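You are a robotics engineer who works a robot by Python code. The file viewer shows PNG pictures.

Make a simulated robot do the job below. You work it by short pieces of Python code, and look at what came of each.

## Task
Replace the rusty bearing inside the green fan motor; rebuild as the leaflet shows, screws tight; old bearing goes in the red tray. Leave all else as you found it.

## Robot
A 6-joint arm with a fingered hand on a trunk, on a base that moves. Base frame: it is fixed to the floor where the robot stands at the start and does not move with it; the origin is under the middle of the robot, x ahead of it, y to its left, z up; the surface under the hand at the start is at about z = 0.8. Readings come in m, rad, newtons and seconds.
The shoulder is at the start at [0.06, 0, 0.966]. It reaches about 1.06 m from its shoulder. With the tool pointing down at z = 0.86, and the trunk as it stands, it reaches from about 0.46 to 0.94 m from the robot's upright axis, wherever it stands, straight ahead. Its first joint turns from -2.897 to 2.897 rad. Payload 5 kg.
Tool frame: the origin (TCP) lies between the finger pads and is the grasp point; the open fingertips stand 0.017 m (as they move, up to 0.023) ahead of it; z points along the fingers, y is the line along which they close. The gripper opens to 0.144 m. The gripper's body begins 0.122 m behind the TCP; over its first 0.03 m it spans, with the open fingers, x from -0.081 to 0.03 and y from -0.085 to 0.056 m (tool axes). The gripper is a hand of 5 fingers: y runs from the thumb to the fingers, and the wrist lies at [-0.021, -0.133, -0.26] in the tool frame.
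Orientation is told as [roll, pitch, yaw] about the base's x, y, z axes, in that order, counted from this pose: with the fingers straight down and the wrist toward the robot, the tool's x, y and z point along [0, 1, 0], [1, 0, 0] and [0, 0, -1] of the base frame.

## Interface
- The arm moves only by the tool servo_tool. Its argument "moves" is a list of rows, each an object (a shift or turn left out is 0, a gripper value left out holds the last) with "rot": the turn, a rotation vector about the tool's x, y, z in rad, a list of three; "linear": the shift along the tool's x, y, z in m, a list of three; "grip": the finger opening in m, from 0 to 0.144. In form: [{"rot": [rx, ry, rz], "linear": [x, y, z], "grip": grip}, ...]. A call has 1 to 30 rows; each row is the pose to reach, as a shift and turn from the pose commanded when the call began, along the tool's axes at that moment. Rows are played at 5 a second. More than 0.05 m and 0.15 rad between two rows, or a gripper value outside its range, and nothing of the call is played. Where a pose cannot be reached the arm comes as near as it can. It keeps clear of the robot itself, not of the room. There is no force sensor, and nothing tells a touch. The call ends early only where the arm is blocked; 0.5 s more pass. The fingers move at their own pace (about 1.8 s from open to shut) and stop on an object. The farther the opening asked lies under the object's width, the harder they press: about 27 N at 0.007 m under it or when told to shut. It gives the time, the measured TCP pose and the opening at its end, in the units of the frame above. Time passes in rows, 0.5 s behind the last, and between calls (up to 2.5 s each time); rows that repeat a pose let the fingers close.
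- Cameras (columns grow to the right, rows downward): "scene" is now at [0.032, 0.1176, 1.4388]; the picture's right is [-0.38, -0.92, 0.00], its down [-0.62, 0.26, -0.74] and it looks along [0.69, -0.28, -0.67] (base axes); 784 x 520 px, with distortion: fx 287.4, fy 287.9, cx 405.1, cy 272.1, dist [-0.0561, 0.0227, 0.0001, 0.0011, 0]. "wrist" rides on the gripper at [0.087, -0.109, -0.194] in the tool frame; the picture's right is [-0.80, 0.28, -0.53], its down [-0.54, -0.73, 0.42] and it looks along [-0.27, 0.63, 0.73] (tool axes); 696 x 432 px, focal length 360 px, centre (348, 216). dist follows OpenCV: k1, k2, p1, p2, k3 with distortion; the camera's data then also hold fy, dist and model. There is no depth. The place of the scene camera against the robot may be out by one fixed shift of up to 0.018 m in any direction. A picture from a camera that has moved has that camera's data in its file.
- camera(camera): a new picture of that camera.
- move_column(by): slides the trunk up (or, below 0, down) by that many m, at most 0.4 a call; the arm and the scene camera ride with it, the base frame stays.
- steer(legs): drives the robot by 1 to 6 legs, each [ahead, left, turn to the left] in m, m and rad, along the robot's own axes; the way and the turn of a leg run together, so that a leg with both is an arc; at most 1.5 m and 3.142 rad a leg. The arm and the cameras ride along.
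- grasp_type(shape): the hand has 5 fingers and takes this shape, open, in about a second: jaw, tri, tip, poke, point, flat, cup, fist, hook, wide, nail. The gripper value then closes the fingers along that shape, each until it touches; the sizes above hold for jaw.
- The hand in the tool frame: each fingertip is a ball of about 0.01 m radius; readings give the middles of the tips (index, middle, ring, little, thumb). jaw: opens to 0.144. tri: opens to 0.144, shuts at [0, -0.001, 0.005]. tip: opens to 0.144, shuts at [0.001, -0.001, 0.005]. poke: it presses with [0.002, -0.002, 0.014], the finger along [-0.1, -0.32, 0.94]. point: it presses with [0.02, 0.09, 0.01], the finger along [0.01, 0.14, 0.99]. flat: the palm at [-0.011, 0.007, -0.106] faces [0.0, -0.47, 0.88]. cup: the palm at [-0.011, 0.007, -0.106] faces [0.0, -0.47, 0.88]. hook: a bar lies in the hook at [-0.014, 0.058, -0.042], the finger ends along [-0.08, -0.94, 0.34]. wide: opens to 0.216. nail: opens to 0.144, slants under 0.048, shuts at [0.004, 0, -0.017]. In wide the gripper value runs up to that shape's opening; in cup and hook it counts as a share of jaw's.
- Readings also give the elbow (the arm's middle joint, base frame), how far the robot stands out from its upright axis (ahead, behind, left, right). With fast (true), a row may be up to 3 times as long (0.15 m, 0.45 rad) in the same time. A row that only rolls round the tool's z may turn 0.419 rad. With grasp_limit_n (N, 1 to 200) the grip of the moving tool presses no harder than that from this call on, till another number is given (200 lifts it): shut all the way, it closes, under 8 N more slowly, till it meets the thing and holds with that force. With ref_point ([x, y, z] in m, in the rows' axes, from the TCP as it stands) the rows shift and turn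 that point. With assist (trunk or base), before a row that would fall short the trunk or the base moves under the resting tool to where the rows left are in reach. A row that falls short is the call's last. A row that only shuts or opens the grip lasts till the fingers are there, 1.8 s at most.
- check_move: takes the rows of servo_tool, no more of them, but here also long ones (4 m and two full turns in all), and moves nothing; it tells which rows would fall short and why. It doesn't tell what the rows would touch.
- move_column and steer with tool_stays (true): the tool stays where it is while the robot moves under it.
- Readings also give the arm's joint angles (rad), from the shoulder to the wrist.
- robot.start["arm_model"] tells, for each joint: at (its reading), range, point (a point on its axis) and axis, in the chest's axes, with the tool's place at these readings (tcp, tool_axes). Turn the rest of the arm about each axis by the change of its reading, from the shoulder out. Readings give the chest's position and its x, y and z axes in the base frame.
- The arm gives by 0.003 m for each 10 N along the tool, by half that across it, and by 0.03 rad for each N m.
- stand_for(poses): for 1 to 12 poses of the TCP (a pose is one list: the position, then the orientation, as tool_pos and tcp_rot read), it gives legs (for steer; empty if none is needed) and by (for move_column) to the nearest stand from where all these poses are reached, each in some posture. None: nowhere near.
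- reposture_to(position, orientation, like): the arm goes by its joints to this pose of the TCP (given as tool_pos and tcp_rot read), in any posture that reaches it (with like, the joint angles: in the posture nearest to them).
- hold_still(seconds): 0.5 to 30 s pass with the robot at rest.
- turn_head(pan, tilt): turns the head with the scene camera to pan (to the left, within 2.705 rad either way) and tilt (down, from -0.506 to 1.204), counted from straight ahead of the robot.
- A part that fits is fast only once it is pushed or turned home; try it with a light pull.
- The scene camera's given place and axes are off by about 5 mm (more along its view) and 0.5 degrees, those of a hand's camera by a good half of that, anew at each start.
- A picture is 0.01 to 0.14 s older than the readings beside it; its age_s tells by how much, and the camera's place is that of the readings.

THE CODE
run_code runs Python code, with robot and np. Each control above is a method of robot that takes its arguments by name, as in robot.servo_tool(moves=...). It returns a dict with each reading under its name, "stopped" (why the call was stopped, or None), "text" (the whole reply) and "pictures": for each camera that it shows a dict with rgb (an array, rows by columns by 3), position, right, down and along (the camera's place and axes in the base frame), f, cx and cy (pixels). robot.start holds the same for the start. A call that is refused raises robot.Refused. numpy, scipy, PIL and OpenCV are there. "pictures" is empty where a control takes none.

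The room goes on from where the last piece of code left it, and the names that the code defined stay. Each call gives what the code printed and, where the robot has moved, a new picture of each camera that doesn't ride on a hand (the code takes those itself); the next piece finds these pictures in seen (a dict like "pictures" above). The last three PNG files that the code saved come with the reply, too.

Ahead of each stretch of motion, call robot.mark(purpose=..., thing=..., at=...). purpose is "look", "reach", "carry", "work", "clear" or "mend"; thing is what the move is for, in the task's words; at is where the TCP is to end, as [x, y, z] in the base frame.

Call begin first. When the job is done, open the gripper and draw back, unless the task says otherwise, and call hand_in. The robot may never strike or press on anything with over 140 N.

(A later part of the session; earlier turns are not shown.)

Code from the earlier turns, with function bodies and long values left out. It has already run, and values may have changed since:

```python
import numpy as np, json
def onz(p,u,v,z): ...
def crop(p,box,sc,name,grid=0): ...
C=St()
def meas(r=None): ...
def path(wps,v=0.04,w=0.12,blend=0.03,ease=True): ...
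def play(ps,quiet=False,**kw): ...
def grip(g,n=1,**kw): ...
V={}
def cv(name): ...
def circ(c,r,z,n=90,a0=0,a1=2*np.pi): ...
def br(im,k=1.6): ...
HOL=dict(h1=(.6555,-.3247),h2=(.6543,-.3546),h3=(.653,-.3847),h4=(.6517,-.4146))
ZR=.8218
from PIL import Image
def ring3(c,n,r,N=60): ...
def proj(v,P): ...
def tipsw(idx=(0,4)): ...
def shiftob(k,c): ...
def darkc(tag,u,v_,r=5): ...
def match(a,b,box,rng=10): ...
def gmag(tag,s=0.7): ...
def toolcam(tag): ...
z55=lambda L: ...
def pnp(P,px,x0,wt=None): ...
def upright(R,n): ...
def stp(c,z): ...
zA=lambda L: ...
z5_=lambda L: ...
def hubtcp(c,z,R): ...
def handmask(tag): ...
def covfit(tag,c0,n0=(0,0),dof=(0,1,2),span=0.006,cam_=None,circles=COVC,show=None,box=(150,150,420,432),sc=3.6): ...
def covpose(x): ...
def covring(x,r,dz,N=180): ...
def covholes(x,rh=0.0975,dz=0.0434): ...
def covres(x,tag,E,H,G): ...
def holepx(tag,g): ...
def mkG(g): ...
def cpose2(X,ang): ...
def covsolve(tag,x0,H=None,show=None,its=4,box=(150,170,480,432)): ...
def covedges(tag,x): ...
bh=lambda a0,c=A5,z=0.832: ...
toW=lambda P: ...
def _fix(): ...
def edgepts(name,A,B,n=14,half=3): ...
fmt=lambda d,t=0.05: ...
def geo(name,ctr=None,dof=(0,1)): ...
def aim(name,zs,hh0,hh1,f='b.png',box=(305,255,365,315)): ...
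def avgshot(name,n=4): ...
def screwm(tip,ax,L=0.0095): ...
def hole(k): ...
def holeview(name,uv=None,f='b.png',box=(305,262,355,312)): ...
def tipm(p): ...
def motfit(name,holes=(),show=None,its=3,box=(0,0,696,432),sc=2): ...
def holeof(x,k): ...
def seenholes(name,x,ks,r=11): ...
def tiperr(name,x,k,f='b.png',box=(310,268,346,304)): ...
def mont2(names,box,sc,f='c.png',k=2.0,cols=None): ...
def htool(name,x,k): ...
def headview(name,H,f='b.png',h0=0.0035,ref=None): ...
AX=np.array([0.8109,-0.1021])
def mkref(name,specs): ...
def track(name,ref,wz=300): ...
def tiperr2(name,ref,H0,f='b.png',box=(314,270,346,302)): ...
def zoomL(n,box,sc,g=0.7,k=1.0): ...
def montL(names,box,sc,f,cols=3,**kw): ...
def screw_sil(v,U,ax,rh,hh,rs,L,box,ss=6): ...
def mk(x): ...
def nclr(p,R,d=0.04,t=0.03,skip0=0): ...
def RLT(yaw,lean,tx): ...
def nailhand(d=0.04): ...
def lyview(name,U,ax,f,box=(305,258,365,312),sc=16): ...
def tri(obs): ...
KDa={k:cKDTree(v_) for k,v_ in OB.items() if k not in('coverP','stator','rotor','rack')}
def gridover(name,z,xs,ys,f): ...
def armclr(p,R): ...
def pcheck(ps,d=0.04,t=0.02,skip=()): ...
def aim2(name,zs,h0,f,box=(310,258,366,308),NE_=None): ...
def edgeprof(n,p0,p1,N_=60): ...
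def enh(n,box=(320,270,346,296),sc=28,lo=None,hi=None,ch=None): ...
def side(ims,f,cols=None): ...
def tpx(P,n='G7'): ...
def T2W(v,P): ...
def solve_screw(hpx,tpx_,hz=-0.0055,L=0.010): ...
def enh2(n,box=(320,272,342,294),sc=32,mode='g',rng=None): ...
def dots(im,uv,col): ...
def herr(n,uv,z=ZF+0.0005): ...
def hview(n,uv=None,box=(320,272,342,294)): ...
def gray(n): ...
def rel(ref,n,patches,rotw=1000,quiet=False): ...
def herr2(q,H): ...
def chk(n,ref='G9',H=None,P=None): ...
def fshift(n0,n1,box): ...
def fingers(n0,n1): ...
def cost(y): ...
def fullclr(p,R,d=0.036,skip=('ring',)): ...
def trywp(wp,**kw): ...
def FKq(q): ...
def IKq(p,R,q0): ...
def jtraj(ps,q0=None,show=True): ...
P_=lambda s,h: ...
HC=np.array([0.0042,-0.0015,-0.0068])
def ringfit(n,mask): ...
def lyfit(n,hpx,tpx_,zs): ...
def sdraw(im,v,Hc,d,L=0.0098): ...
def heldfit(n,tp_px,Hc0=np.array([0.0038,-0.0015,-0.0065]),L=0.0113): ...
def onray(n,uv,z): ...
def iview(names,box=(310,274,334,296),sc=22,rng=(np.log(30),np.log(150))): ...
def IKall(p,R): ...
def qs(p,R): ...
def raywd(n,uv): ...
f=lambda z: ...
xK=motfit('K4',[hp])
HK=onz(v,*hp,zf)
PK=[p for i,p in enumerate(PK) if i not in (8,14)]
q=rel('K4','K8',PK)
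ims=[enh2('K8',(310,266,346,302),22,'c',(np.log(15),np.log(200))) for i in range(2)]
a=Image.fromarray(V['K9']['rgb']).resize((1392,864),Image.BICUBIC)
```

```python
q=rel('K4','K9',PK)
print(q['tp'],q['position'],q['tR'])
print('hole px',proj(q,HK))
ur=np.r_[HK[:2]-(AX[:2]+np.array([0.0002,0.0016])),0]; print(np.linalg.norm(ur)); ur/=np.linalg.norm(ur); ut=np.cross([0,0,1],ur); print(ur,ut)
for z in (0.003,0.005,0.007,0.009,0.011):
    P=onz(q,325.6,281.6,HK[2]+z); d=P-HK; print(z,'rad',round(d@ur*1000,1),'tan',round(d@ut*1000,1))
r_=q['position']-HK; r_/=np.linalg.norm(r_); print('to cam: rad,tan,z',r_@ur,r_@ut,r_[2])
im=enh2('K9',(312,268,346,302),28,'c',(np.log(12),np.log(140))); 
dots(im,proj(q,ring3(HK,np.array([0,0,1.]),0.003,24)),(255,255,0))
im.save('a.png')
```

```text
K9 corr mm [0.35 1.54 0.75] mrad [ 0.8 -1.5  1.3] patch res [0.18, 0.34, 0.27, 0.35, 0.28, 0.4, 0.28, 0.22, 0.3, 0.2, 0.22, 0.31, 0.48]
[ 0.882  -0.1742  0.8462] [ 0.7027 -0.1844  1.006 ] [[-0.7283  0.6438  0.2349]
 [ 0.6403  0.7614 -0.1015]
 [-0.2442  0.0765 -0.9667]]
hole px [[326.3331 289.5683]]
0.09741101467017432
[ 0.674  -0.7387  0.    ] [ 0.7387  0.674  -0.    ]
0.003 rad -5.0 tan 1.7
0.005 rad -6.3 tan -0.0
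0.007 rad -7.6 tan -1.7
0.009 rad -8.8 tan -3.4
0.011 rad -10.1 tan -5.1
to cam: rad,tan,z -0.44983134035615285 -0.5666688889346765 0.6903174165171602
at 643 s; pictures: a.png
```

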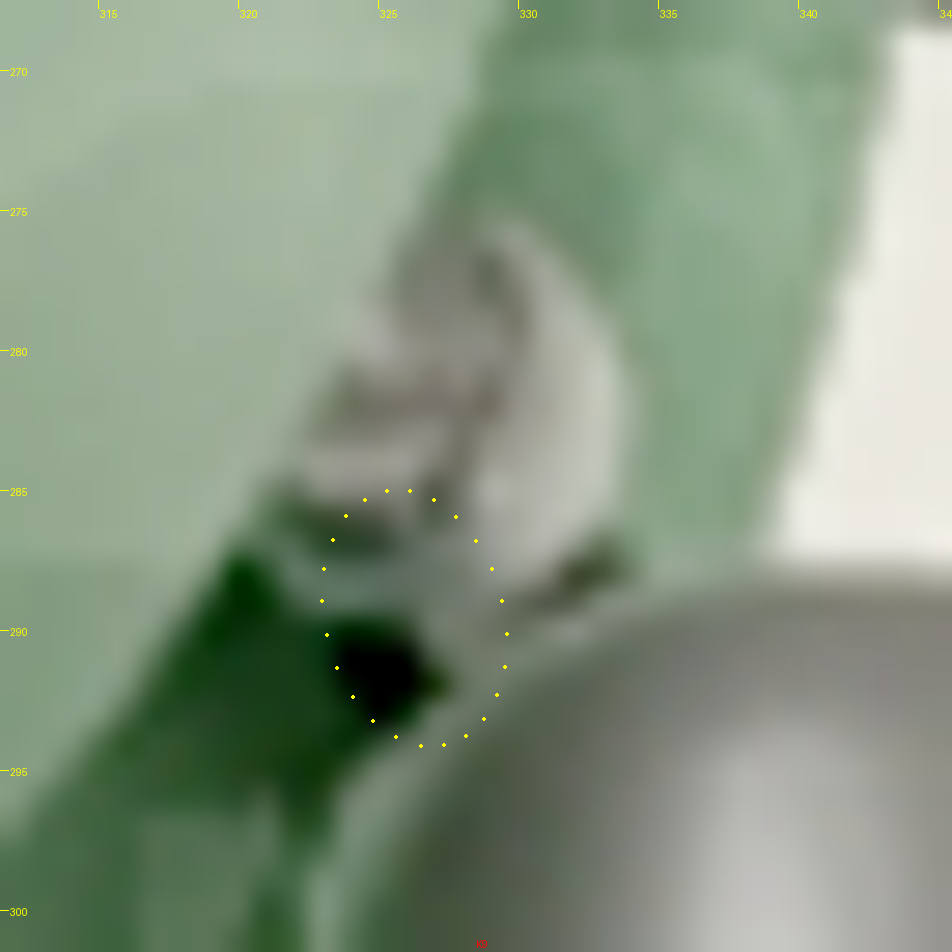

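```python
robot.mark(purpose='mend',thing='last cover screw',at=[0.878,-0.172,0.852])
p1=C.p+np.array([-0.001,0.001,0.008]); R1=RLT(0.80,0.10,-0.05)
ps=path([(p1,R1,0.02)],v=0.006,w=0.06)
print(pcheck(ps,0.02))
print(jtraj(ps))
```

```text
4 {'dome': (0.005, [0.882, -0.175, 0.846]), 'wall': (0.013, [0.881, -0.174, 0.853])} every row is in reach
({'dome': (0.005, [0.882, -0.175, 0.846]), 'wall': (0.013, [0.881, -0.174, 0.853])}, 'every row is in reach')
end [ 0.13  0.84  0.    1.55  1.02  0.62 -2.11] min|q5| 0.53 max step [0.01 0.01 0.   0.04 0.12 0.03 0.15] q4 range 1.02 1.34 q6 range -2.5 -2.11
[[ 0.11    0.81    0.      1.655   1.344   0.525  -2.503 ]
 [ 0.1128  0.8146  0.      1.6404  1.294   0.5376 -2.4446]
 [ 0.118   0.8223  0.      1.6066  1.1757  0.5632 -2.2992]
 [ 0.1234  0.8319  0.      1.5712  1.0684  0.5964 -2.1688]
 [ 0.1262  0.8374  0.      1.5529  1.0191  0.6154 -2.1092]]
at 643 s; pictures: scene
```

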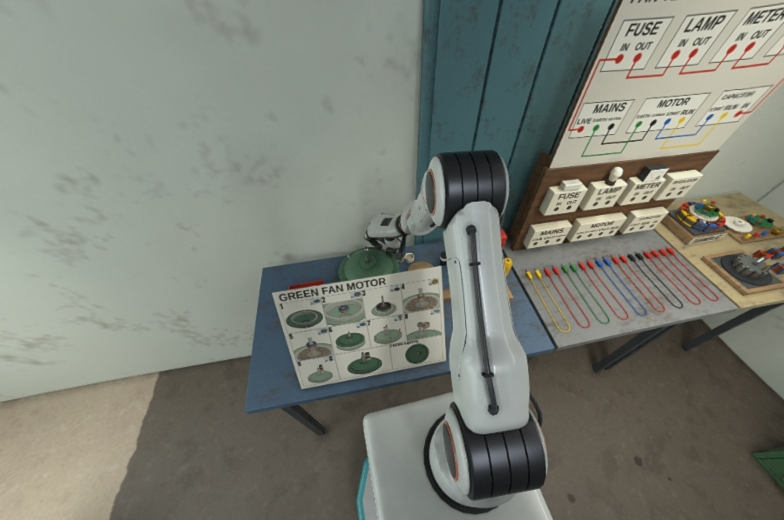

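```python
play(ps)
avgshot('K10',8)
q10=rel('K4','K10',PK); h=proj(q10,HK)[0]; print(h)
bx=(int(h[0])-14,int(h[1])-20,int(h[0])+20,int(h[1])+14)
im=enh2('K10',bx,28,'c',(np.log(12),np.log(140)))
dots(im,proj(q10,ring3(HK,np.array([0,0,1.]),0.003,24)),(255,255,0)); im.save('a.png')
Image.fromarray(V['K10']['rgb']).resize((1392,864),Image.BICUBIC).save('b.png')
```

```text
t 644.5 pos [ 0.8815 -0.1755  0.8545] rot [-0.099, -0.045, 0.801] w 0.0181 err mm [ 0.1 -1.3  1.8] mrad [-2.6  4.1 -3.9] 
K10 corr mm [ 0.75  1.48 -0.42] mrad [1.2 2.4 2.4] patch res [0.43, 0.55, 0.53, 0.54, 0.54, 0.79, 0.75, 0.28, 0.36, 0.5, 0.8, 0.89, 0.59]
[321.603  294.7187]
at 645 s; pictures: scene, a.png, b.png
```

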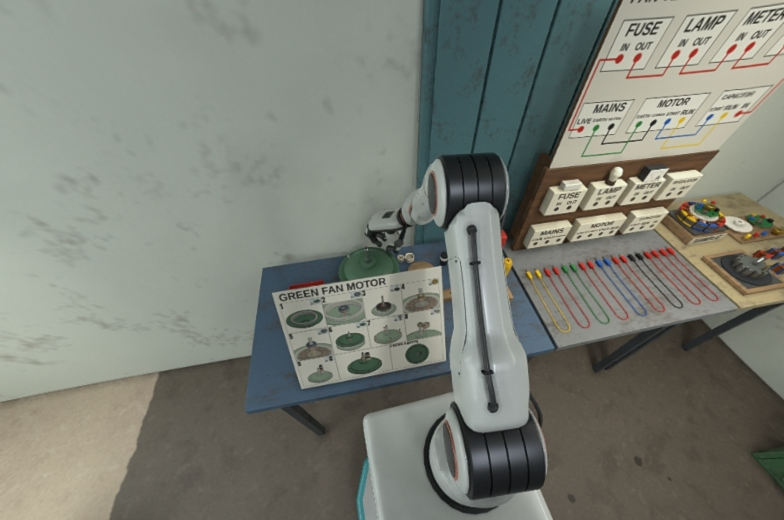

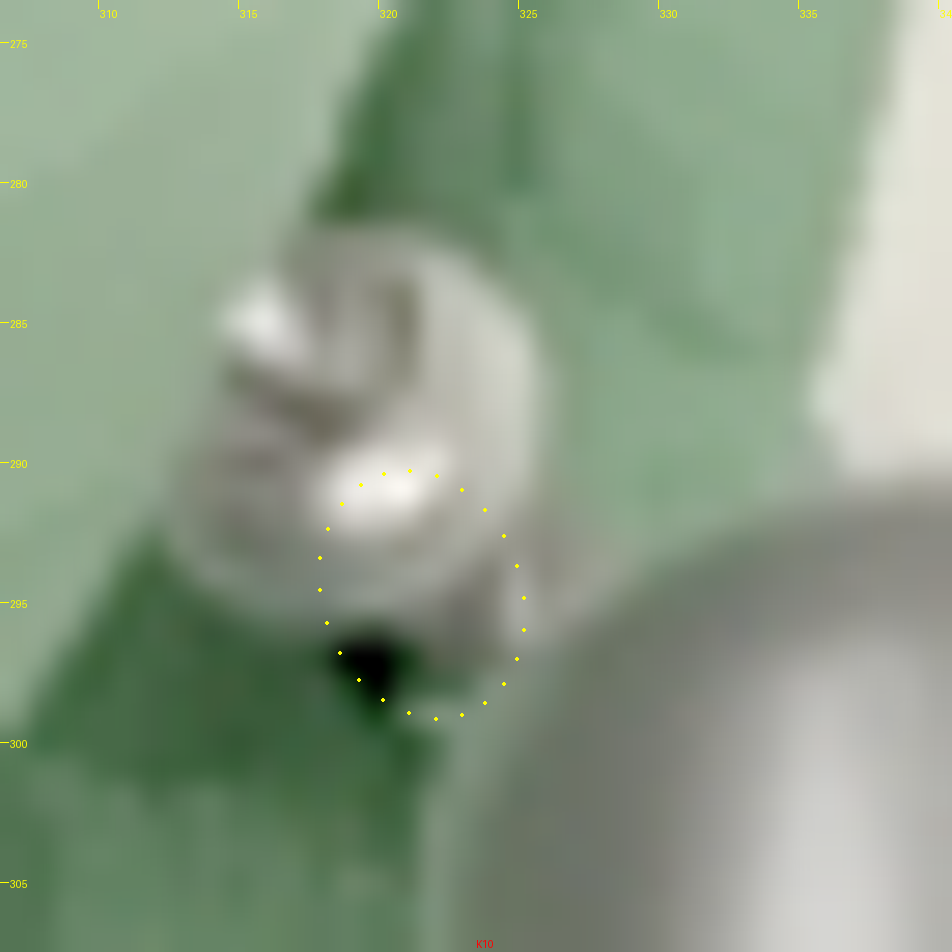

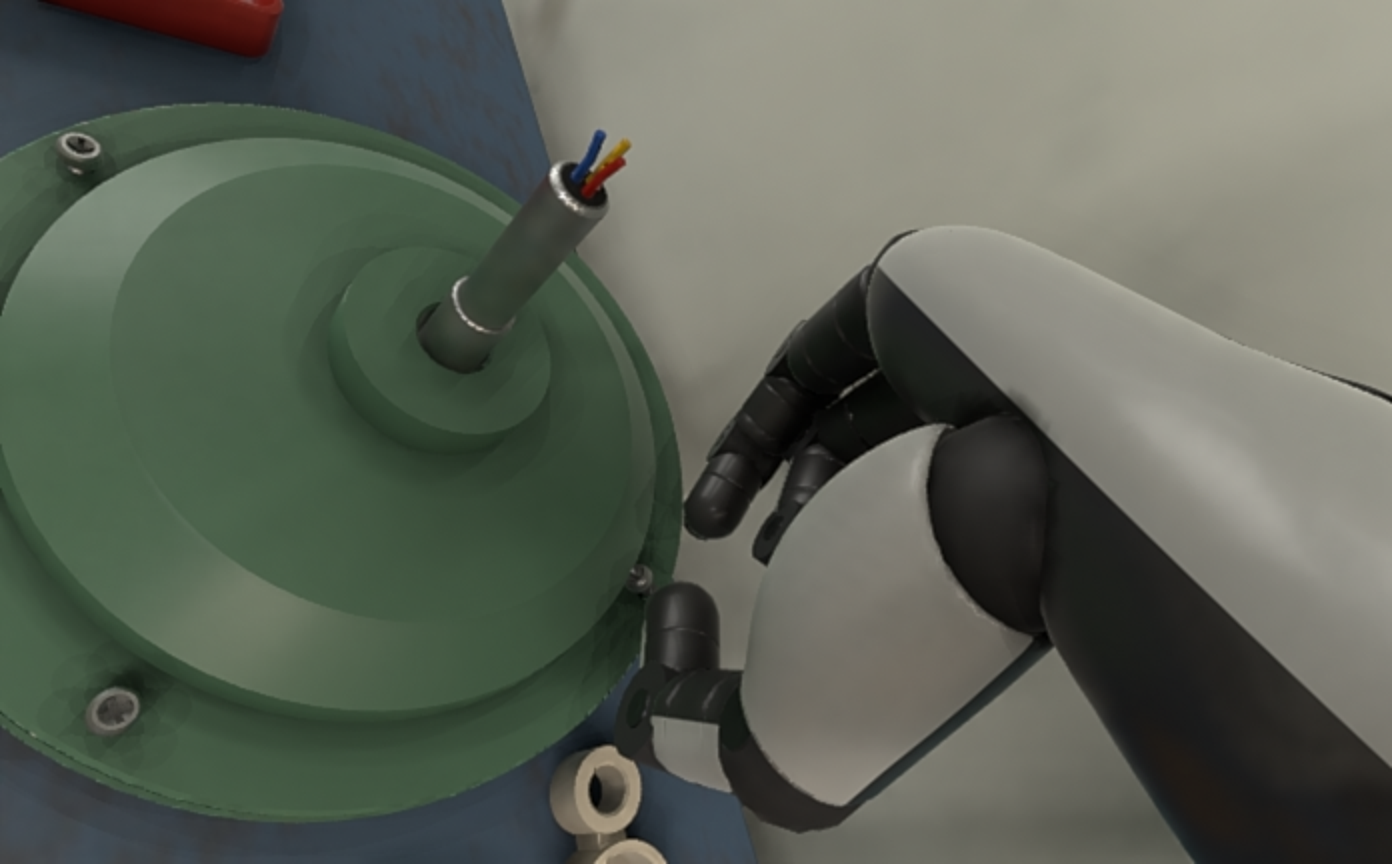

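```python
def loc(P): d=P-HK; return np.array([d@ur,d@ut,d[2]])*1000
def wl(l): return HK+(l[0]*ur+l[1]*ut+l[2]*np.array([0,0,1.]))/1000
for nm,qq,hp in (('K9',q,(327.0,282.7)),('K10',q10,(319.2,288.7))):
    r_=qq['position']-HK; r_/=np.linalg.norm(r_); print(nm,'to cam',np.round([r_@ur,r_@ut,r_[2]],2))
    for z in (3,4.65,6,8,10): print('  head',loc(onz(qq,*hp,HK[2]+z/1000)).round(1))
for z in (-2,0,1,2,3): print('tip',loc(onz(q10,326,295,HK[2]+z/1000)).round(1))
side([enh2('K10',bx,16,'c',(np.log(12),np.log(140))),enh2('K10',bx,16,'g'),enh2('K10',bx,16,'l',(np.log(30),np.log(110))),enh2('K9',(312,268,346,302),16,'l',(np.log(15),np.log(90)))],'a.png',2)
```

```text
K9 to cam [-0.45 -0.57  0.69]
  head [-3.7  1.9  3. ]
  head [-4.8  0.5  4.7]
  head [-5.6 -0.6  6. ]
  head [-6.9 -2.3  8. ]
  head [-8.2 -4.  10. ]
K10 to cam [-0.37 -0.49  0.79]
  head [-4.8  0.7  3. ]
  head [-5.5 -0.4  4.7]
  head [-6.1 -1.2  6. ]
  head [-7.  -2.5  8. ]
  head [-7.9 -3.8 10. ]
tip [ 4.1  3.2 -2. ]
tip [3.1 1.9 0. ]
tip [2.6 1.3 1. ]
tip [2.1 0.6 2. ]
tip [ 1.7 -0.   3. ]
at 645 s; pictures: a.png
```

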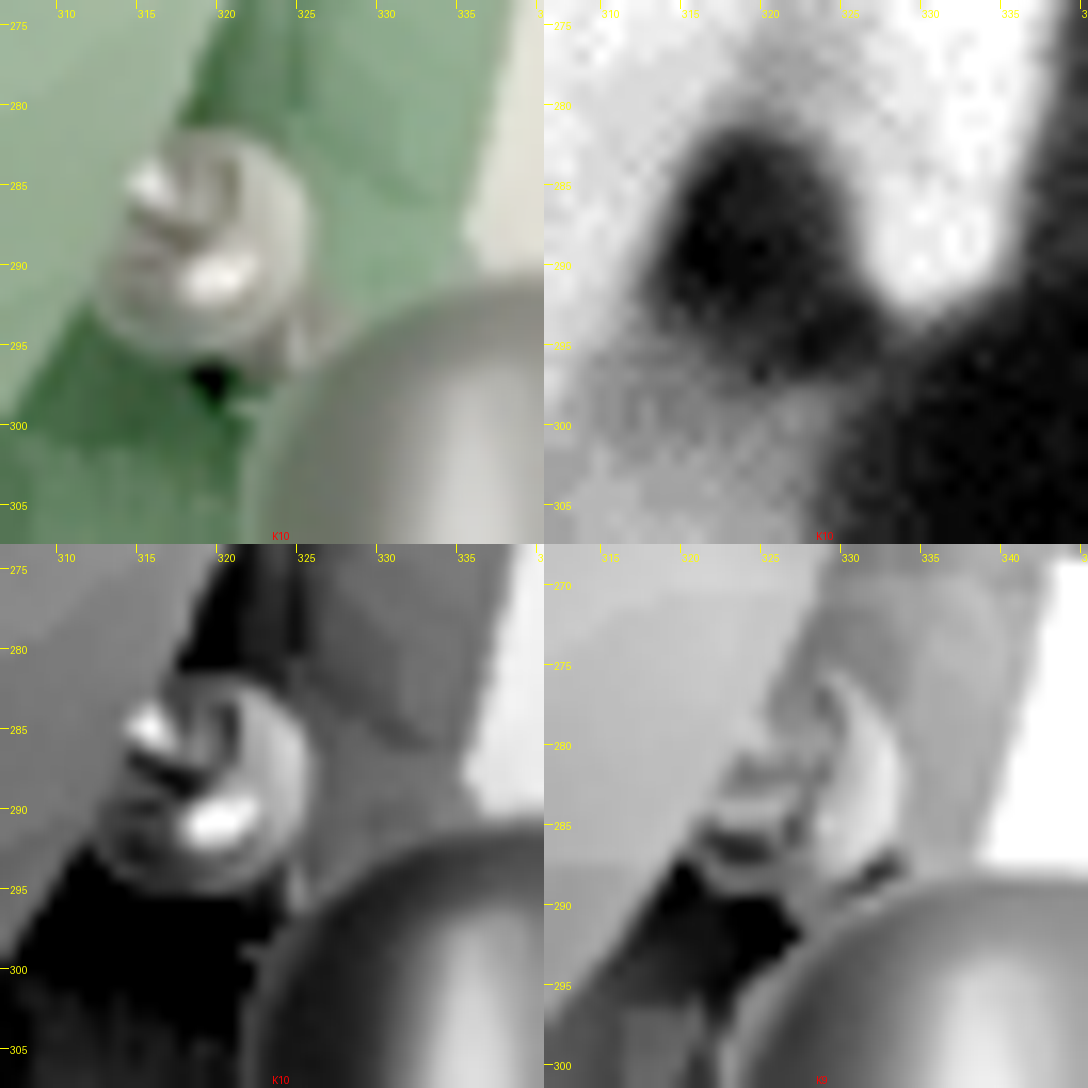

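```python
print(C.last['fingertips'])
mp,mR=meas(); 
ft=C.last['fingertips']
ft=np.array(list(ft.values())) if isinstance(ft,dict) else np.array(ft); print(ft)
off=q10['tp']-C.p; print('K4-frame minus command',off*1000)
for Hl in ((-7,-2.4,8),(-5.3,0,4.6)):
  for yaw,lean,tx in ((0.8,0,-0.05),(0.8,-0.2,-0.3),(0.8,-0.3,-0.35),(0.6,-0.3,-0.3),(0.5,-0.4,-0.3),(0.6,-0.4,-0.4),(0.95,-0.2,-0.3)):
    R=RLT(yaw,lean,tx); p=wl(Hl)+np.array([-0.0002,-0.0016,0])-R@HC
    c=nclr(p,R,0.02,t=0.03); r_=R@np.array([0.087,-0.109,-0.194])+p-HK; r_/=np.linalg.norm(r_)
    print(Hl,(yaw,lean,tx),c,{k:round(v,3) for k,v in armclr(p,R).items() if v<0.03},'cam',np.round([r_@ur,r_@ut,r_[2]],2))
D=KDa['dome'].data; rr=np.hypot(D[:,0]-AX[0],D[:,1]-AX[1]); 
for r0 in np.arange(0.02,0.11,0.005): 
    m=(abs(rr-r0)<0.002); print(round(r0,3),round(D[m,2].max(),4) if m.any() else None,end='; ')
```

```text
[[0.0039, 0.0199, -0.0159], [-0.0121, -0.0051, -0.0668], [-0.0354, -0.0099, -0.0801], [-0.0512, -0.0117, -0.087], [0.0032, -0.021, -0.0188]]
[[ 0.0039  0.0199 -0.0159]
 [-0.0121 -0.0051 -0.0668]
 [-0.0354 -0.0099 -0.0801]
 [-0.0512 -0.0117 -0.087 ]
 [ 0.0032 -0.021  -0.0188]]
K4-frame minus command [-0.4789  0.786   1.2673]
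(-7, -2.4, 8) (0.8, 0, -0.05) {'wall': (0.012, 25), 'dome': (-0.0, 0), 'table': (0.055, 5)} {} cam [-0.34 -0.52  0.79]
(-7, -2.4, 8) (0.8, -0.2, -0.3) {'wall': (0.013, 25), 'dome': (0.001, 1), 'table': (0.049, 5)} {} cam [-0.2  -0.68  0.7 ]
(-7, -2.4, 8) (0.8, -0.3, -0.35) {'wall': (0.011, 25), 'dome': (0.001, 1), 'table': (0.047, 5)} {} cam [-0.14 -0.71  0.69]
(-7, -2.4, 8) (0.6, -0.3, -0.3) {'wall': (0.02, 25), 'dome': (-0.001, 1), 'table': (0.048, 5)} {} cam [-0.26 -0.64  0.72]
(-7, -2.4, 8) (0.5, -0.4, -0.3) {'wall': (0.023, 25), 'dome': (-0.001, 1), 'table': (0.048, 5)} {} cam [-0.26 -0.63  0.73]
(-7, -2.4, 8) (0.6, -0.4, -0.4) {'wall': (0.023, 25), 'dome': (-0.002, 1), 'table': (0.045, 5)} {} cam [-0.23 -0.71  0.67]
(-7, -2.4, 8) (0.95, -0.2, -0.3) {'wall': (0.006, 25), 'dome': (0.002, 1), 'table': (0.049, 5)} {} cam [-0.1 -0.7  0.7]
(-5.3, 0, 4.6) (0.8, 0, -0.05) {'wall': (0.01, 25), 'dome': (-0.002, 0), 'table': (0.051, 5)} {} cam [-0.34 -0.52  0.79]
(-5.3, 0, 4.6) (0.8, -0.2, -0.3) {'wall': (0.01, 25), 'dome': (0.0, 1), 'table': (0.045, 5)} {} cam [-0.2  -0.69  0.7 ]
(-5.3, 0, 4.6) (0.8, -0.3, -0.35) {'wall': (0.009, 25), 'dome': (0.0, 1), 'holder': (0.03, 6), 'table': (0.043, 5)} {} cam [-0.14 -0.71  0.69]
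(-5.3, 0, 4.6) (0.6, -0.3, -0.3) {'wall': (0.017, 25), 'dome': (-0.001, 1), 'table': (0.045, 5)} {} cam [-0.26 -0.65  0.72]
(-5.3, 0, 4.6) (0.5, -0.4, -0.3) {'wall': (0.02, 25), 'dome': (-0.002, 1), 'table': (0.044, 5)} {} cam [-0.25 -0.64  0.73]
(-5.3, 0, 4.6) (0.6, -0.4, -0.4) {'wall': (0.02, 25), 'dome': (-0.001, 1), 'table': (0.042, 5)} {} cam [-0.23 -0.71  0.67]
(-5.3, 0, 4.6) (0.95, -0.2, -0.3) {'wall': (0.003, 25), 'dome': (0.0, 0), 'table': (0.045, 5)} {} cam [-0.09 -0.71  0.7 ]
0.02 None; 0.025 None; 0.03 None; 0.035 None; 0.04 0.869; 0.045 None; 0.05 0.867; 0.055 None; 0.06 0.864; 0.065 None; 0.07 0.8602; 0.075 0.8544; 0.08 None; 0.085 0.8486; 0.09 None; 0.095 0.8387; 0.1 None; 0.105 0.8387;
at 645 s; pictures: none, as the robot has not moved
```

```python
Rg=RLT(0.8,-0.27,-0.33)
def pxat(P,p,R): return tpx((np.atleast_2d(P)-p)@R)
pg=wl((-7,-2.4,8))-Rg@HC
ph=pg+Rg@np.array([-0.003,-0.004,-0.011])
print(pxat(np.array([wl((-7,-2.4,8)),wl((2.4,1,1.3)),wl((5.7,1.5,2.5)),HK]),ph,Rg), nclr(ph,Rg,0.02))
ps=path([(ph-off*np.array([1,1,1]),Rg,0.02)],v=0.006,w=0.1)
print(pcheck(ps,0.02)); jt=jtraj(ps); print(C.p,ph)
```

```text
[[328.6104 282.2875]
 [339.0282 290.4604]
 [344.2322 290.6065]
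 [334.8577 291.4142]] {'wall': (0.012, 25), 'dome': (0.01, 1), 'table': (0.055, 5)}
6 {'wall': (0.011, [0.878, -0.176, 0.85]), 'dome': (0.01, [0.874, -0.177, 0.848])} every row is in reach
({'wall': (0.011, [0.878, -0.176, 0.85]), 'dome': (0.01, [0.874, -0.177, 0.848])}, 'every row is in reach')
end [ 0.29  1.03  0.    1.39  1.06  1.13 -2.25] min|q5| 0.62 max step [0.04 0.05 0.   0.04 0.03 0.1  0.05] q4 range 1.0 1.06 q6 range -2.25 -2.09
[ 0.8814 -0.1742  0.8527] [ 0.8733 -0.177   0.8486]
at 645 s; pictures: scene
```

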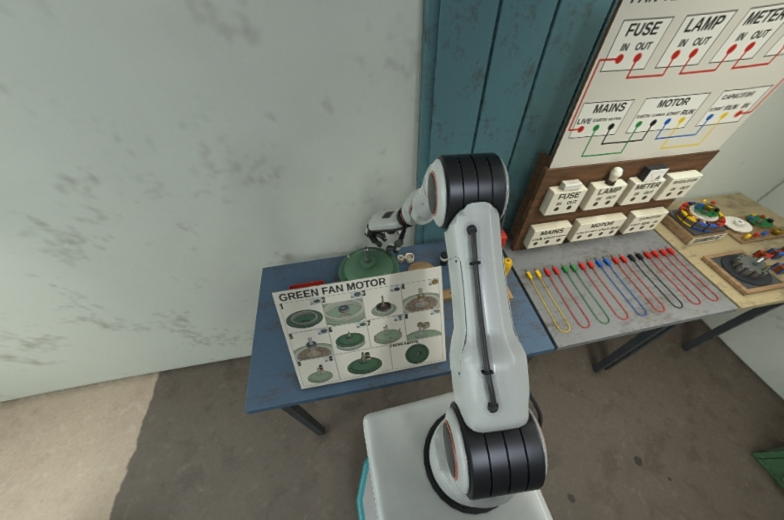

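```python
ph=pg+Rg@np.array([-0.003,-0.008,-0.0135])
ps=path([(ph-off,Rg,0.02)],v=0.006,w=0.1)
print(pcheck(ps,0.02))
play(ps)
avgshot('K11',8)
q11=rel('K4','K11',PK); h=proj(q11,HK)[0]; print(h)
bx=(int(h[0])-18,int(h[1])-22,int(h[0])+16,int(h[1])+12)
im=enh2('K11',bx,28,'c',(np.log(12),np.log(140)))
dots(im,proj(q11,ring3(HK,np.array([0,0,1.]),0.003,24)),(255,255,0)); im.save('a.png')
Image.fromarray(V['K11']['rgb']).resize((1392,864),Image.BICUBIC).save('b.png')
```

```text
6 {'wall': (0.012, [0.876, -0.178, 0.851]), 'dome': (0.012, [0.88, -0.175, 0.852])} every row is in reach
({'wall': (0.012, [0.876, -0.178, 0.851]), 'dome': (0.012, [0.88, -0.175, 0.852])}, 'every row is in reach')
t 646.2 pos [ 0.8704 -0.1805  0.8503] rot [0.281, -0.316, 0.711] w 0.0182 err mm [-0.3  0.8  1.9] mrad [-3.6 -1.   1. ] 
K11 corr mm [ 0.42 -0.43 -0.55] mrad [ 2.   4.1 -1.1] patch res [0.71, 0.85, 1.0, 0.73, 0.8, 0.7, 1.07, 0.55, 0.95, 1.03, 1.13, 0.95, 0.44]
[334.2387 286.6937]
at 646 s; pictures: scene, a.png, b.png
```

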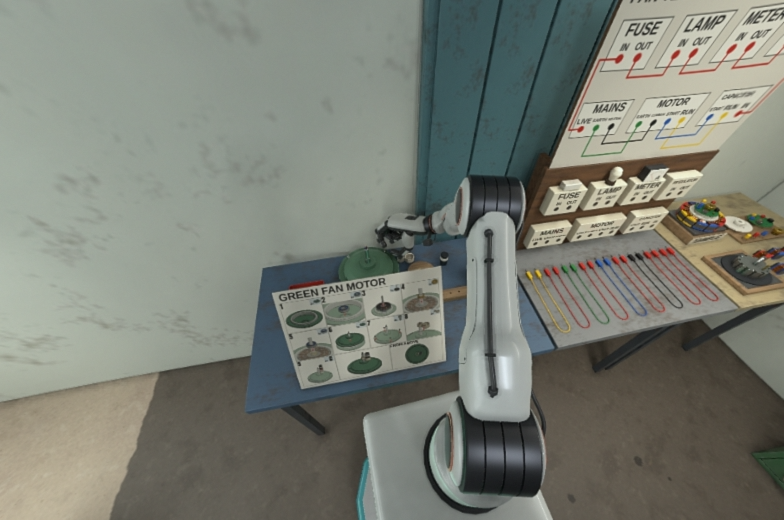

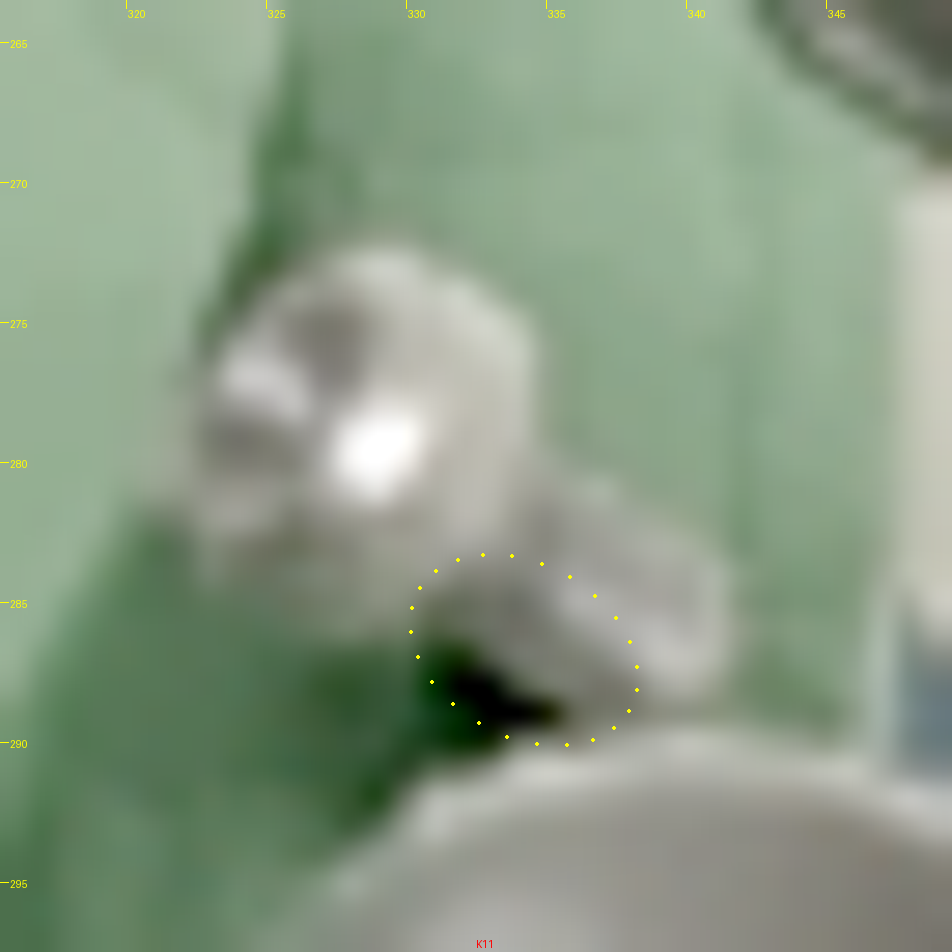

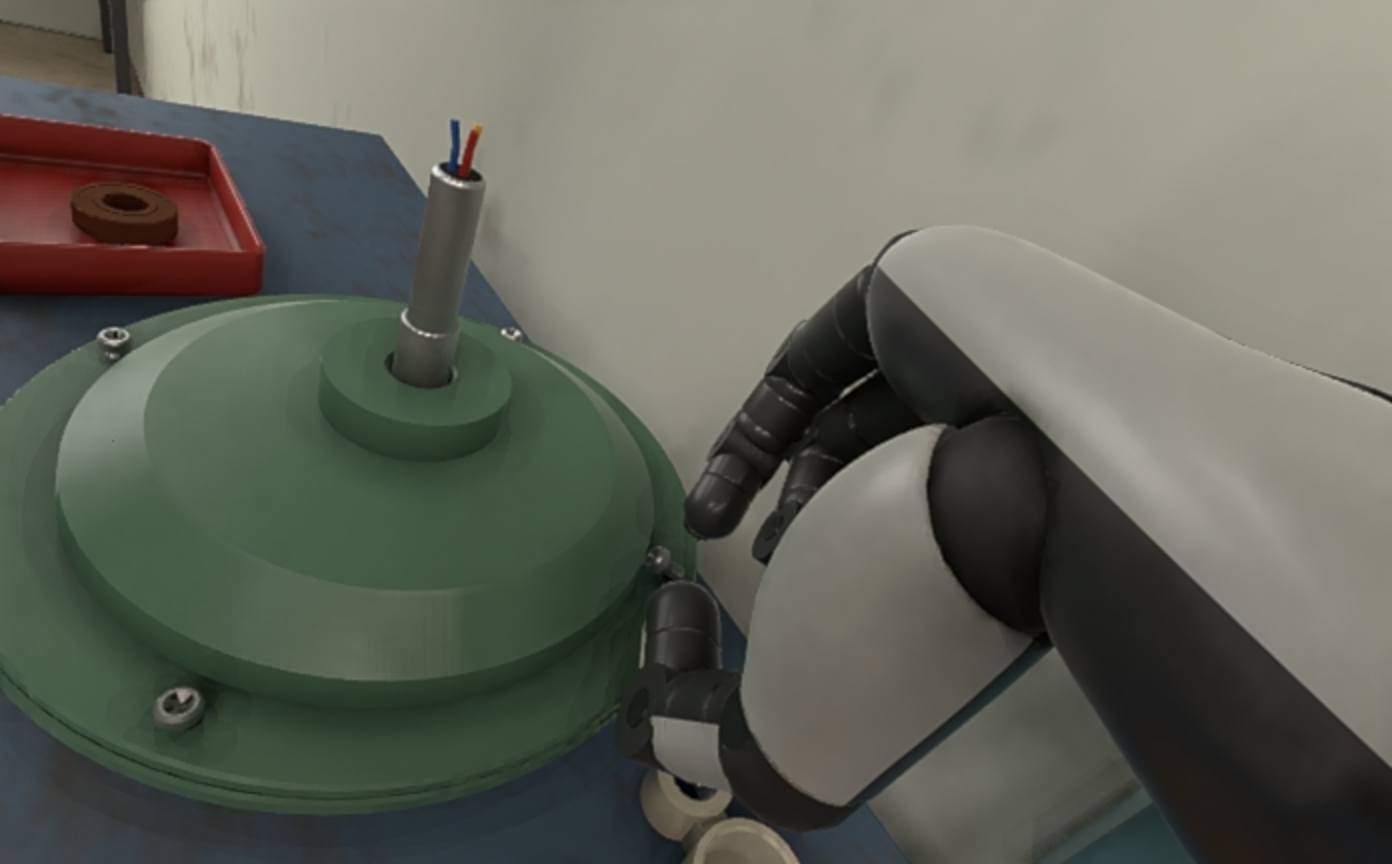

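```python
for z in (3,4.65,6,7,8,10): print('head K11',loc(onz(q11,328.0,279.2,HK[2]+z/1000)).round(1),'K10',loc(onz(q10,319.0,288.6,HK[2]+z/1000)).round(1))
for z in (-1,0,1,2,2.5,3): print('tip',loc(onz(q11,338.8,286.2,HK[2]+z/1000)).round(1),'K10',loc(onz(q10,326,295,HK[2]+z/1000)).round(1))
ims=[]
for Hl,Tl in (((-7,-2.4,8),(2.4,1,1.3)),((-6.4,-0.8,6.4),(3.2,2.5,1.3))):
    Hc_=wl(Hl); d=wl(Tl)-Hc_; print(np.linalg.norm(d)); d/=np.linalg.norm(d)
    for n,qq in (('K11',q11),('K10',q10)):
        h=proj(qq,HK)[0]; b=(int(h[0])-16,int(h[1])-18,int(h[0])+12,int(h[1])+10)
        im=enh2(n,b,18,'c',(np.log(12),np.log(140))); sdraw(im,qq,Hc_,d,0.0094); ims.append(im)
side(ims,'a.png',2)
```

```text
head K11 [-6.1  1.4  3. ] K10 [-4.9  0.7  3. ]
head K11 [-6.3 -0.3  4.7] K10 [-5.7 -0.4  4.7]
head K11 [-6.5 -1.7  6. ] K10 [-6.3 -1.3  6. ]
head K11 [-6.6 -2.8  7. ] K10 [-6.8 -1.9  7. ]
head K11 [-6.8 -3.8  8. ] K10 [-7.2 -2.6  8. ]
head K11 [-7.  -5.9 10. ] K10 [-8.1 -3.8 10. ]
tip [ 3.2  3.1 -1. ] K10 [ 3.6  2.5 -1. ]
tip [3.  2.1 0. ] K10 [3.1 1.9 0. ]
tip [2.9 1.1 1. ] K10 [2.6 1.3 1. ]
tip [2.7 0.1 2. ] K10 [2.1 0.6 2. ]
tip [ 2.6 -0.5  2.5] K10 [1.9 0.3 2.5]
tip [ 2.5 -1.   3. ] K10 [ 1.7 -0.   3. ]
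0.012033702672078936
0.011360457737256868
at 646 s; pictures: a.png
```

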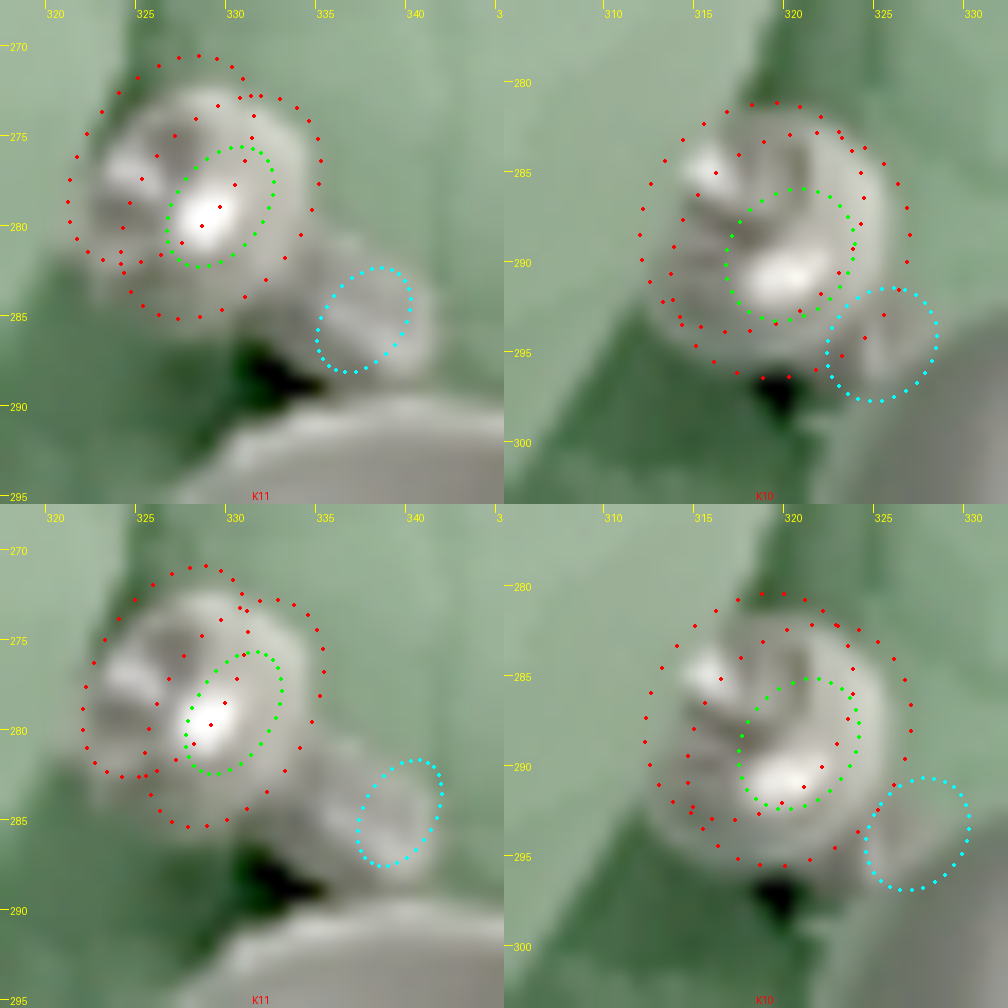

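```python
Hh=onz(q11,328.0,279.2,HK[2]+0.0068); Tt=onz(q11,338.8,286.2,HK[2]+0.0011); a0=(Tt-Hh)/np.linalg.norm(Tt-Hh)
off11=q11['tp']-C.p; print(off11*1000)
Dm=np.array([[r0,z0] for r0,z0 in zip(np.r_[np.full(12,0.0865),np.linspace(0.0865,0.07,20)],np.r_[np.linspace(0,0.0113,12),np.linspace(0.0113,0.0215,20)])])
AXK=HK[:2]-ur[:2]*0.0975
def ballclr(p,R,w):
    o=[]
    for c,r in (([0.0039,0.010+w/2,-0.0163],0.010),([0.0032,-0.0105-w/2,-0.0183],0.0105)):
        P=p+R@np.array(c); rz=np.array([np.linalg.norm(P[:2]-AXK),P[2]-HK[2]]); o.append(round((np.linalg.norm(Dm-rz,axis=1).min()-r)*1000,1)); o.append(round((rz[1]-r)*1000,1))
    return o
for y_,l_,t_ in ((0.8,-0.27,-0.33),(0.85,-0.27,-0.3),(0.85,-0.33,-0.33),(0.9,-0.3,-0.3),(0.9,-0.25,-0.25),(0.85,-0.22,-0.22)):
    R=RLT(y_,l_,t_); p=Hh-R@HC; print((y_,l_,t_),'a in tool',(R.T@a0).round(2),ballclr(p,R,0.001),ballclr(p,R,0.011),nclr(p,R,0.02).get('wall'))
print(HOL)
for k in HOL:
  for y_ in (0.6,0.9,1.2):
    R=RLT(y_,0.7,0); p=np.r_[np.array(HOL[k])[:2],ZR+0.007]-R@HC; print(k,y_,nclr(p,R,0.02,0.02),{a:round(b,3) for a,b in armclr(p,R).items() if b<0.02})
```

```text
[-0.4174  0.1507  1.2723]
(0.8, -0.27, -0.33) a in tool [-0.93  0.16  0.32] [1.1, 9.1, -0.7, 3.6] [2.6, 10.7, -0.3, 2.0] (0.01, 25)
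(0.85, -0.27, -0.3) a in tool [-0.94  0.13  0.3 ] [0.5, 8.9, -0.0, 3.9] [1.8, 10.3, 0.6, 2.5] (0.006, 25)
(0.85, -0.33, -0.33) a in tool [-0.96  0.14  0.25] [1.1, 8.9, 0.2, 3.4] [2.5, 10.4, 0.8, 1.8] (0.005, 25)
(0.9, -0.3, -0.3) a in tool [-0.96  0.1   0.26] [0.4, 8.8, 0.7, 3.8] [1.5, 10.2, 1.5, 2.4] (0.003, 25)
(0.9, -0.25, -0.25) a in tool [-0.95  0.1   0.3 ] [-0.3, 8.5, 0.6, 4.6] [0.6, 9.7, 1.5, 3.4] (0.001, 25)
(0.85, -0.22, -0.22) a in tool [-0.93  0.14  0.34] [-0.4, 8.3, 0.1, 5.0] [0.5, 9.4, 0.7, 3.9] (0.003, 25)
{'h1': (0.6555, -0.3247), 'h2': (0.6543, -0.3546), 'h3': (0.6532052611698513, -0.3846775003025717), 'h4': (0.6517, -0.4146)}
h1 0.6 {'leaf': (-0.016, 41), 'rackb': (-0.003, 0), 'table': (0.033, 5)} {}
h1 0.9 {'rackb': (-0.003, 0), 'table': (0.033, 5)} {}
h1 1.2 {'rackb': (-0.003, 0), 'table': (0.033, 5)} {}
h2 0.6 {'leaf': (0.011, 41), 'rackb': (-0.003, 0), 'table': (0.033, 5)} {}
h2 0.9 {'rackb': (-0.003, 0), 'table': (0.033, 5)} {}
h2 1.2 {'rackb': (-0.003, 0), 'table': (0.033, 5)} {}
h3 0.6 {'rackb': (-0.003, 0), 'table': (0.033, 5)} {}
h3 0.9 {'rackb': (-0.003, 0), 'table': (0.033, 5)} {}
h3 1.2 {'rackb': (-0.003, 0), 'table': (0.033, 5)} {}
h4 0.6 {'rackb': (-0.003, 0), 'table': (0.033, 5)} {}
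h4 0.9 {'block': (0.011, 7), 'rackb': (-0.003, 0), 'table': (0.033, 5)} {}
h4 1.2 {'yel': (0.018, 7), 'block': (-0.005, 7), 'rackb': (-0.003, 0), 'table': (0.033, 5)} {}
at 646 s; pictures: none, as the robot has not moved
```

```python
Rg=RLT(0.84,-0.29,-0.33); pg=Hh-Rg@HC-off11
print(ballclr(pg+off11,Rg,0.001),ballclr(pg+off11,Rg,0.011),nclr(pg+off11,Rg,0.02))
robot.mark(purpose='mend',thing='last cover screw',at=pg.tolist())
ps=path([(pg-Rg[:,2]*0.011,Rg,0.013),(pg-Rg[:,2]*0.004,Rg,0.013)],v=0.004,w=0.1,blend=0.002)
play(ps)
avgshot('K12',6)
q12=rel('K11','K12',[(57,172,0.845,8),(90,353,0.845,10),(256,168,0.845,7),(225,87,0.943,9),(213,158,0.9,10),(62,102,0.81,16)]) if False else cv('K12')
print('expect head px',tpx(HC+[0,0,0.004]))
side([enh2('K12',(318,268,352,302),24,'c',(np.log(12),np.log(140)))],'a.png',1)
```

```text
[0.9, 9.1, -0.1, 3.5] [2.4, 10.6, 0.4, 1.9] {'wall': (0.007, 25), 'dome': (-0.0, 1), 'table': (0.046, 5)}
t 647.7 pos [ 0.8753 -0.1701  0.8432] rot [0.311, -0.316, 0.743] w 0.0121 err mm [ 0.4 -0.1  1.4] mrad [4.  3.3 2.3] 
expect head px [[335.8203 286.7164]]
at 648 s; pictures: scene, a.png
```

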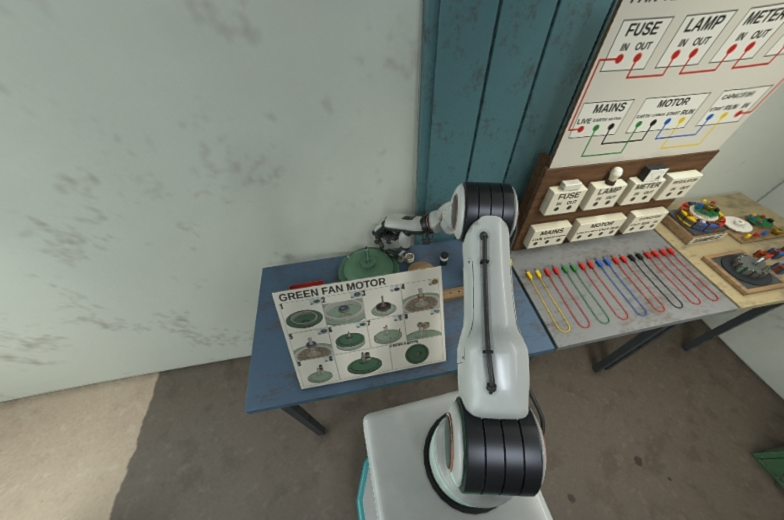

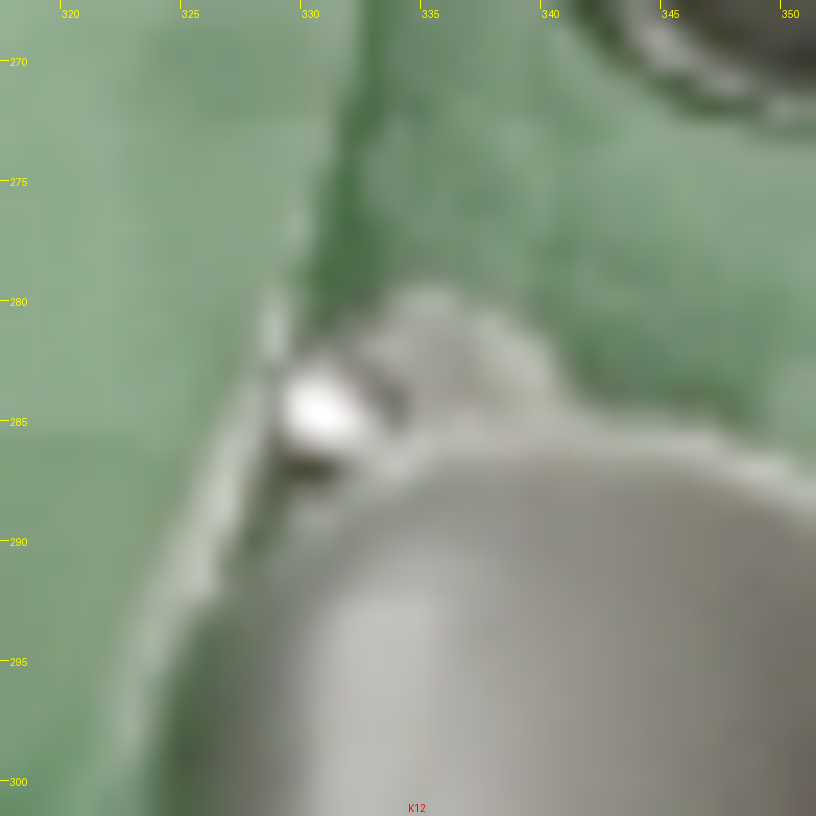

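```python
v11=cv('K11')
PK11=[(57,172,0.846,8),(90,353,0.846,10),(256,168,0.846,6),(228,87,0.943,9),(213,158,0.9,10),(62,102,0.81,18),(208,186,0.8802,12),(170,195,0.874,10),(245,205,0.874,10),(150,395,0.839,10),(300,245,0.856,10),(35,240,0.85,10),(230,350,0.845,10)]
q12=rel('K11','K12',PK11)
H11=onz(v11,328.0,279.2,Hh[2]+v11['tp'][2]-q11['tp'][2])
print(proj(q12,H11),'tool',(q12['tR'].T@(H11-q12['tp'])*1000).round(2))
for dz in (-1.5,0,1.5):
    Hx=onz(v11,328.0,279.2,H11[2]+dz/1000); print(dz,proj(q12,Hx),(q12['tR'].T@(Hx-q12['tp'])*1000).round(2))
```

```text
K12 corr mm [ 0.23  0.16 -0.06] mrad [0.5 1.7 1.8] patch res [0.32, 0.22, 0.38, 0.36, 0.25, 0.31, 0.22, 0.41, 0.34, 0.39, 0.65, 0.55, 0.38]
[[334.147  286.5643]] tool [ 5.44 -2.19 -3.07]
-1.5 [[334.2508 286.5675]] [ 4.65 -1.16 -1.31]
0 [[334.147  286.5643]] [ 5.44 -2.19 -3.07]
1.5 [[334.0414 286.561 ]] [ 6.23 -3.22 -4.82]
at 648 s; pictures: none, as the robot has not moved
```

```python
pg=C.p+C.R@np.array([0.0010,-0.0006,0.0037])
play([(pg,Rg,0.013)])
avgshot('K13',6)
q13=rel('K11','K13',PK11); print(proj(q13,H11),'tool',(q13['tR'].T@(H11-q13['tp'])*1000).round(2))
print(fingers('K12','K13'))
side([enh2(n,(318,268,352,302),16,'c',(np.log(12),np.log(140))) for n in ('K12','K13')],'a.png',2)
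```

```text
t 648.3 pos [ 0.8752 -0.1689  0.8401] rot [0.311, -0.316, 0.743] w 0.0123 err mm [ 1.3 -0.7  1.6] mrad [4.  3.3 2.3] 
K13 corr mm [0.27 0.32 0.18] mrad [0.5 0.5 1.5] patch res [0.26, 0.22, 0.47, 0.3, 0.31, 0.28, 0.24, 0.34, 0.39, 0.35, 0.71, 0.59, 0.27]
[[337.8161 285.2242]] tool [ 4.46 -1.48 -5.69]
K12 K13 index [-0.12  0.08] thumb [ 0.56 -0.26]
None
at 648 s; pictures: scene, a.png
```

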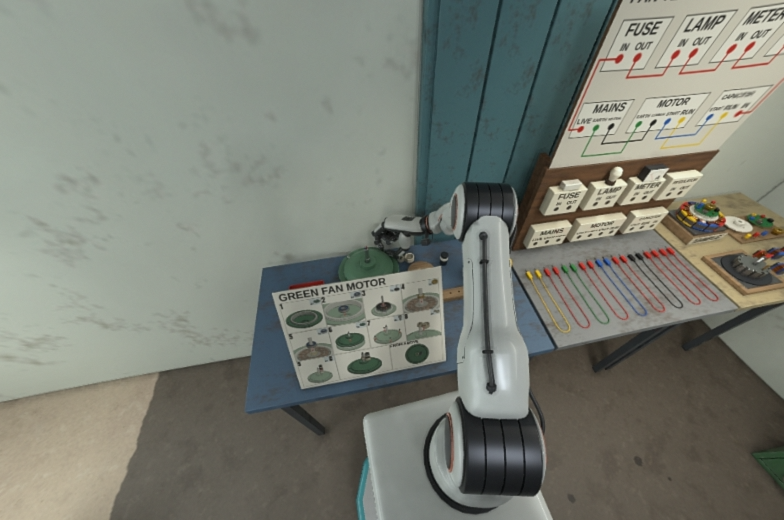

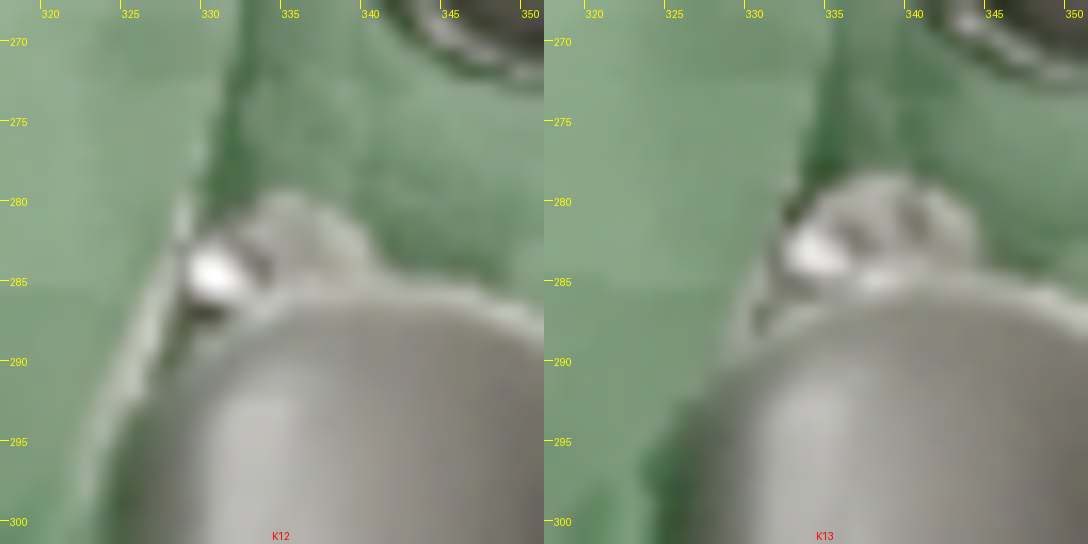

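```python
grip(0.0,3,grasp_limit_n=5)
robot.hold_still(0.6)
avgshot('K14',6)
q14=rel('K11','K14',PK11); print(proj(q14,H11),'tool',(q14['tR'].T@(H11-q14['tp'])*1000).round(2))
print(C.last['fingertips'])
side([enh2(n,(318,262,356,300),14,'c',(np.log(12),np.log(140))) for n in ('K13','K14','K4')],'a.png',3)
fingers('K4','K14')
```

```text
t 649.8 pos [ 0.875  -0.1688  0.84  ] rot [0.311, -0.315, 0.742] w 0.0 err mm [ 1.1 -0.6  1.5] mrad [3.3 4.  1.3] 
Traceback (most recent call last):
  File "code490", line 2, in <module>
    robot.hold_still(0.6)
    ~~~~~~~~~~~~~~~~^^^^^
TypeError: Robot.__getattr__.<locals>.call() takes 0 positional arguments but 1 was given
at 650 s; pictures: scene
```

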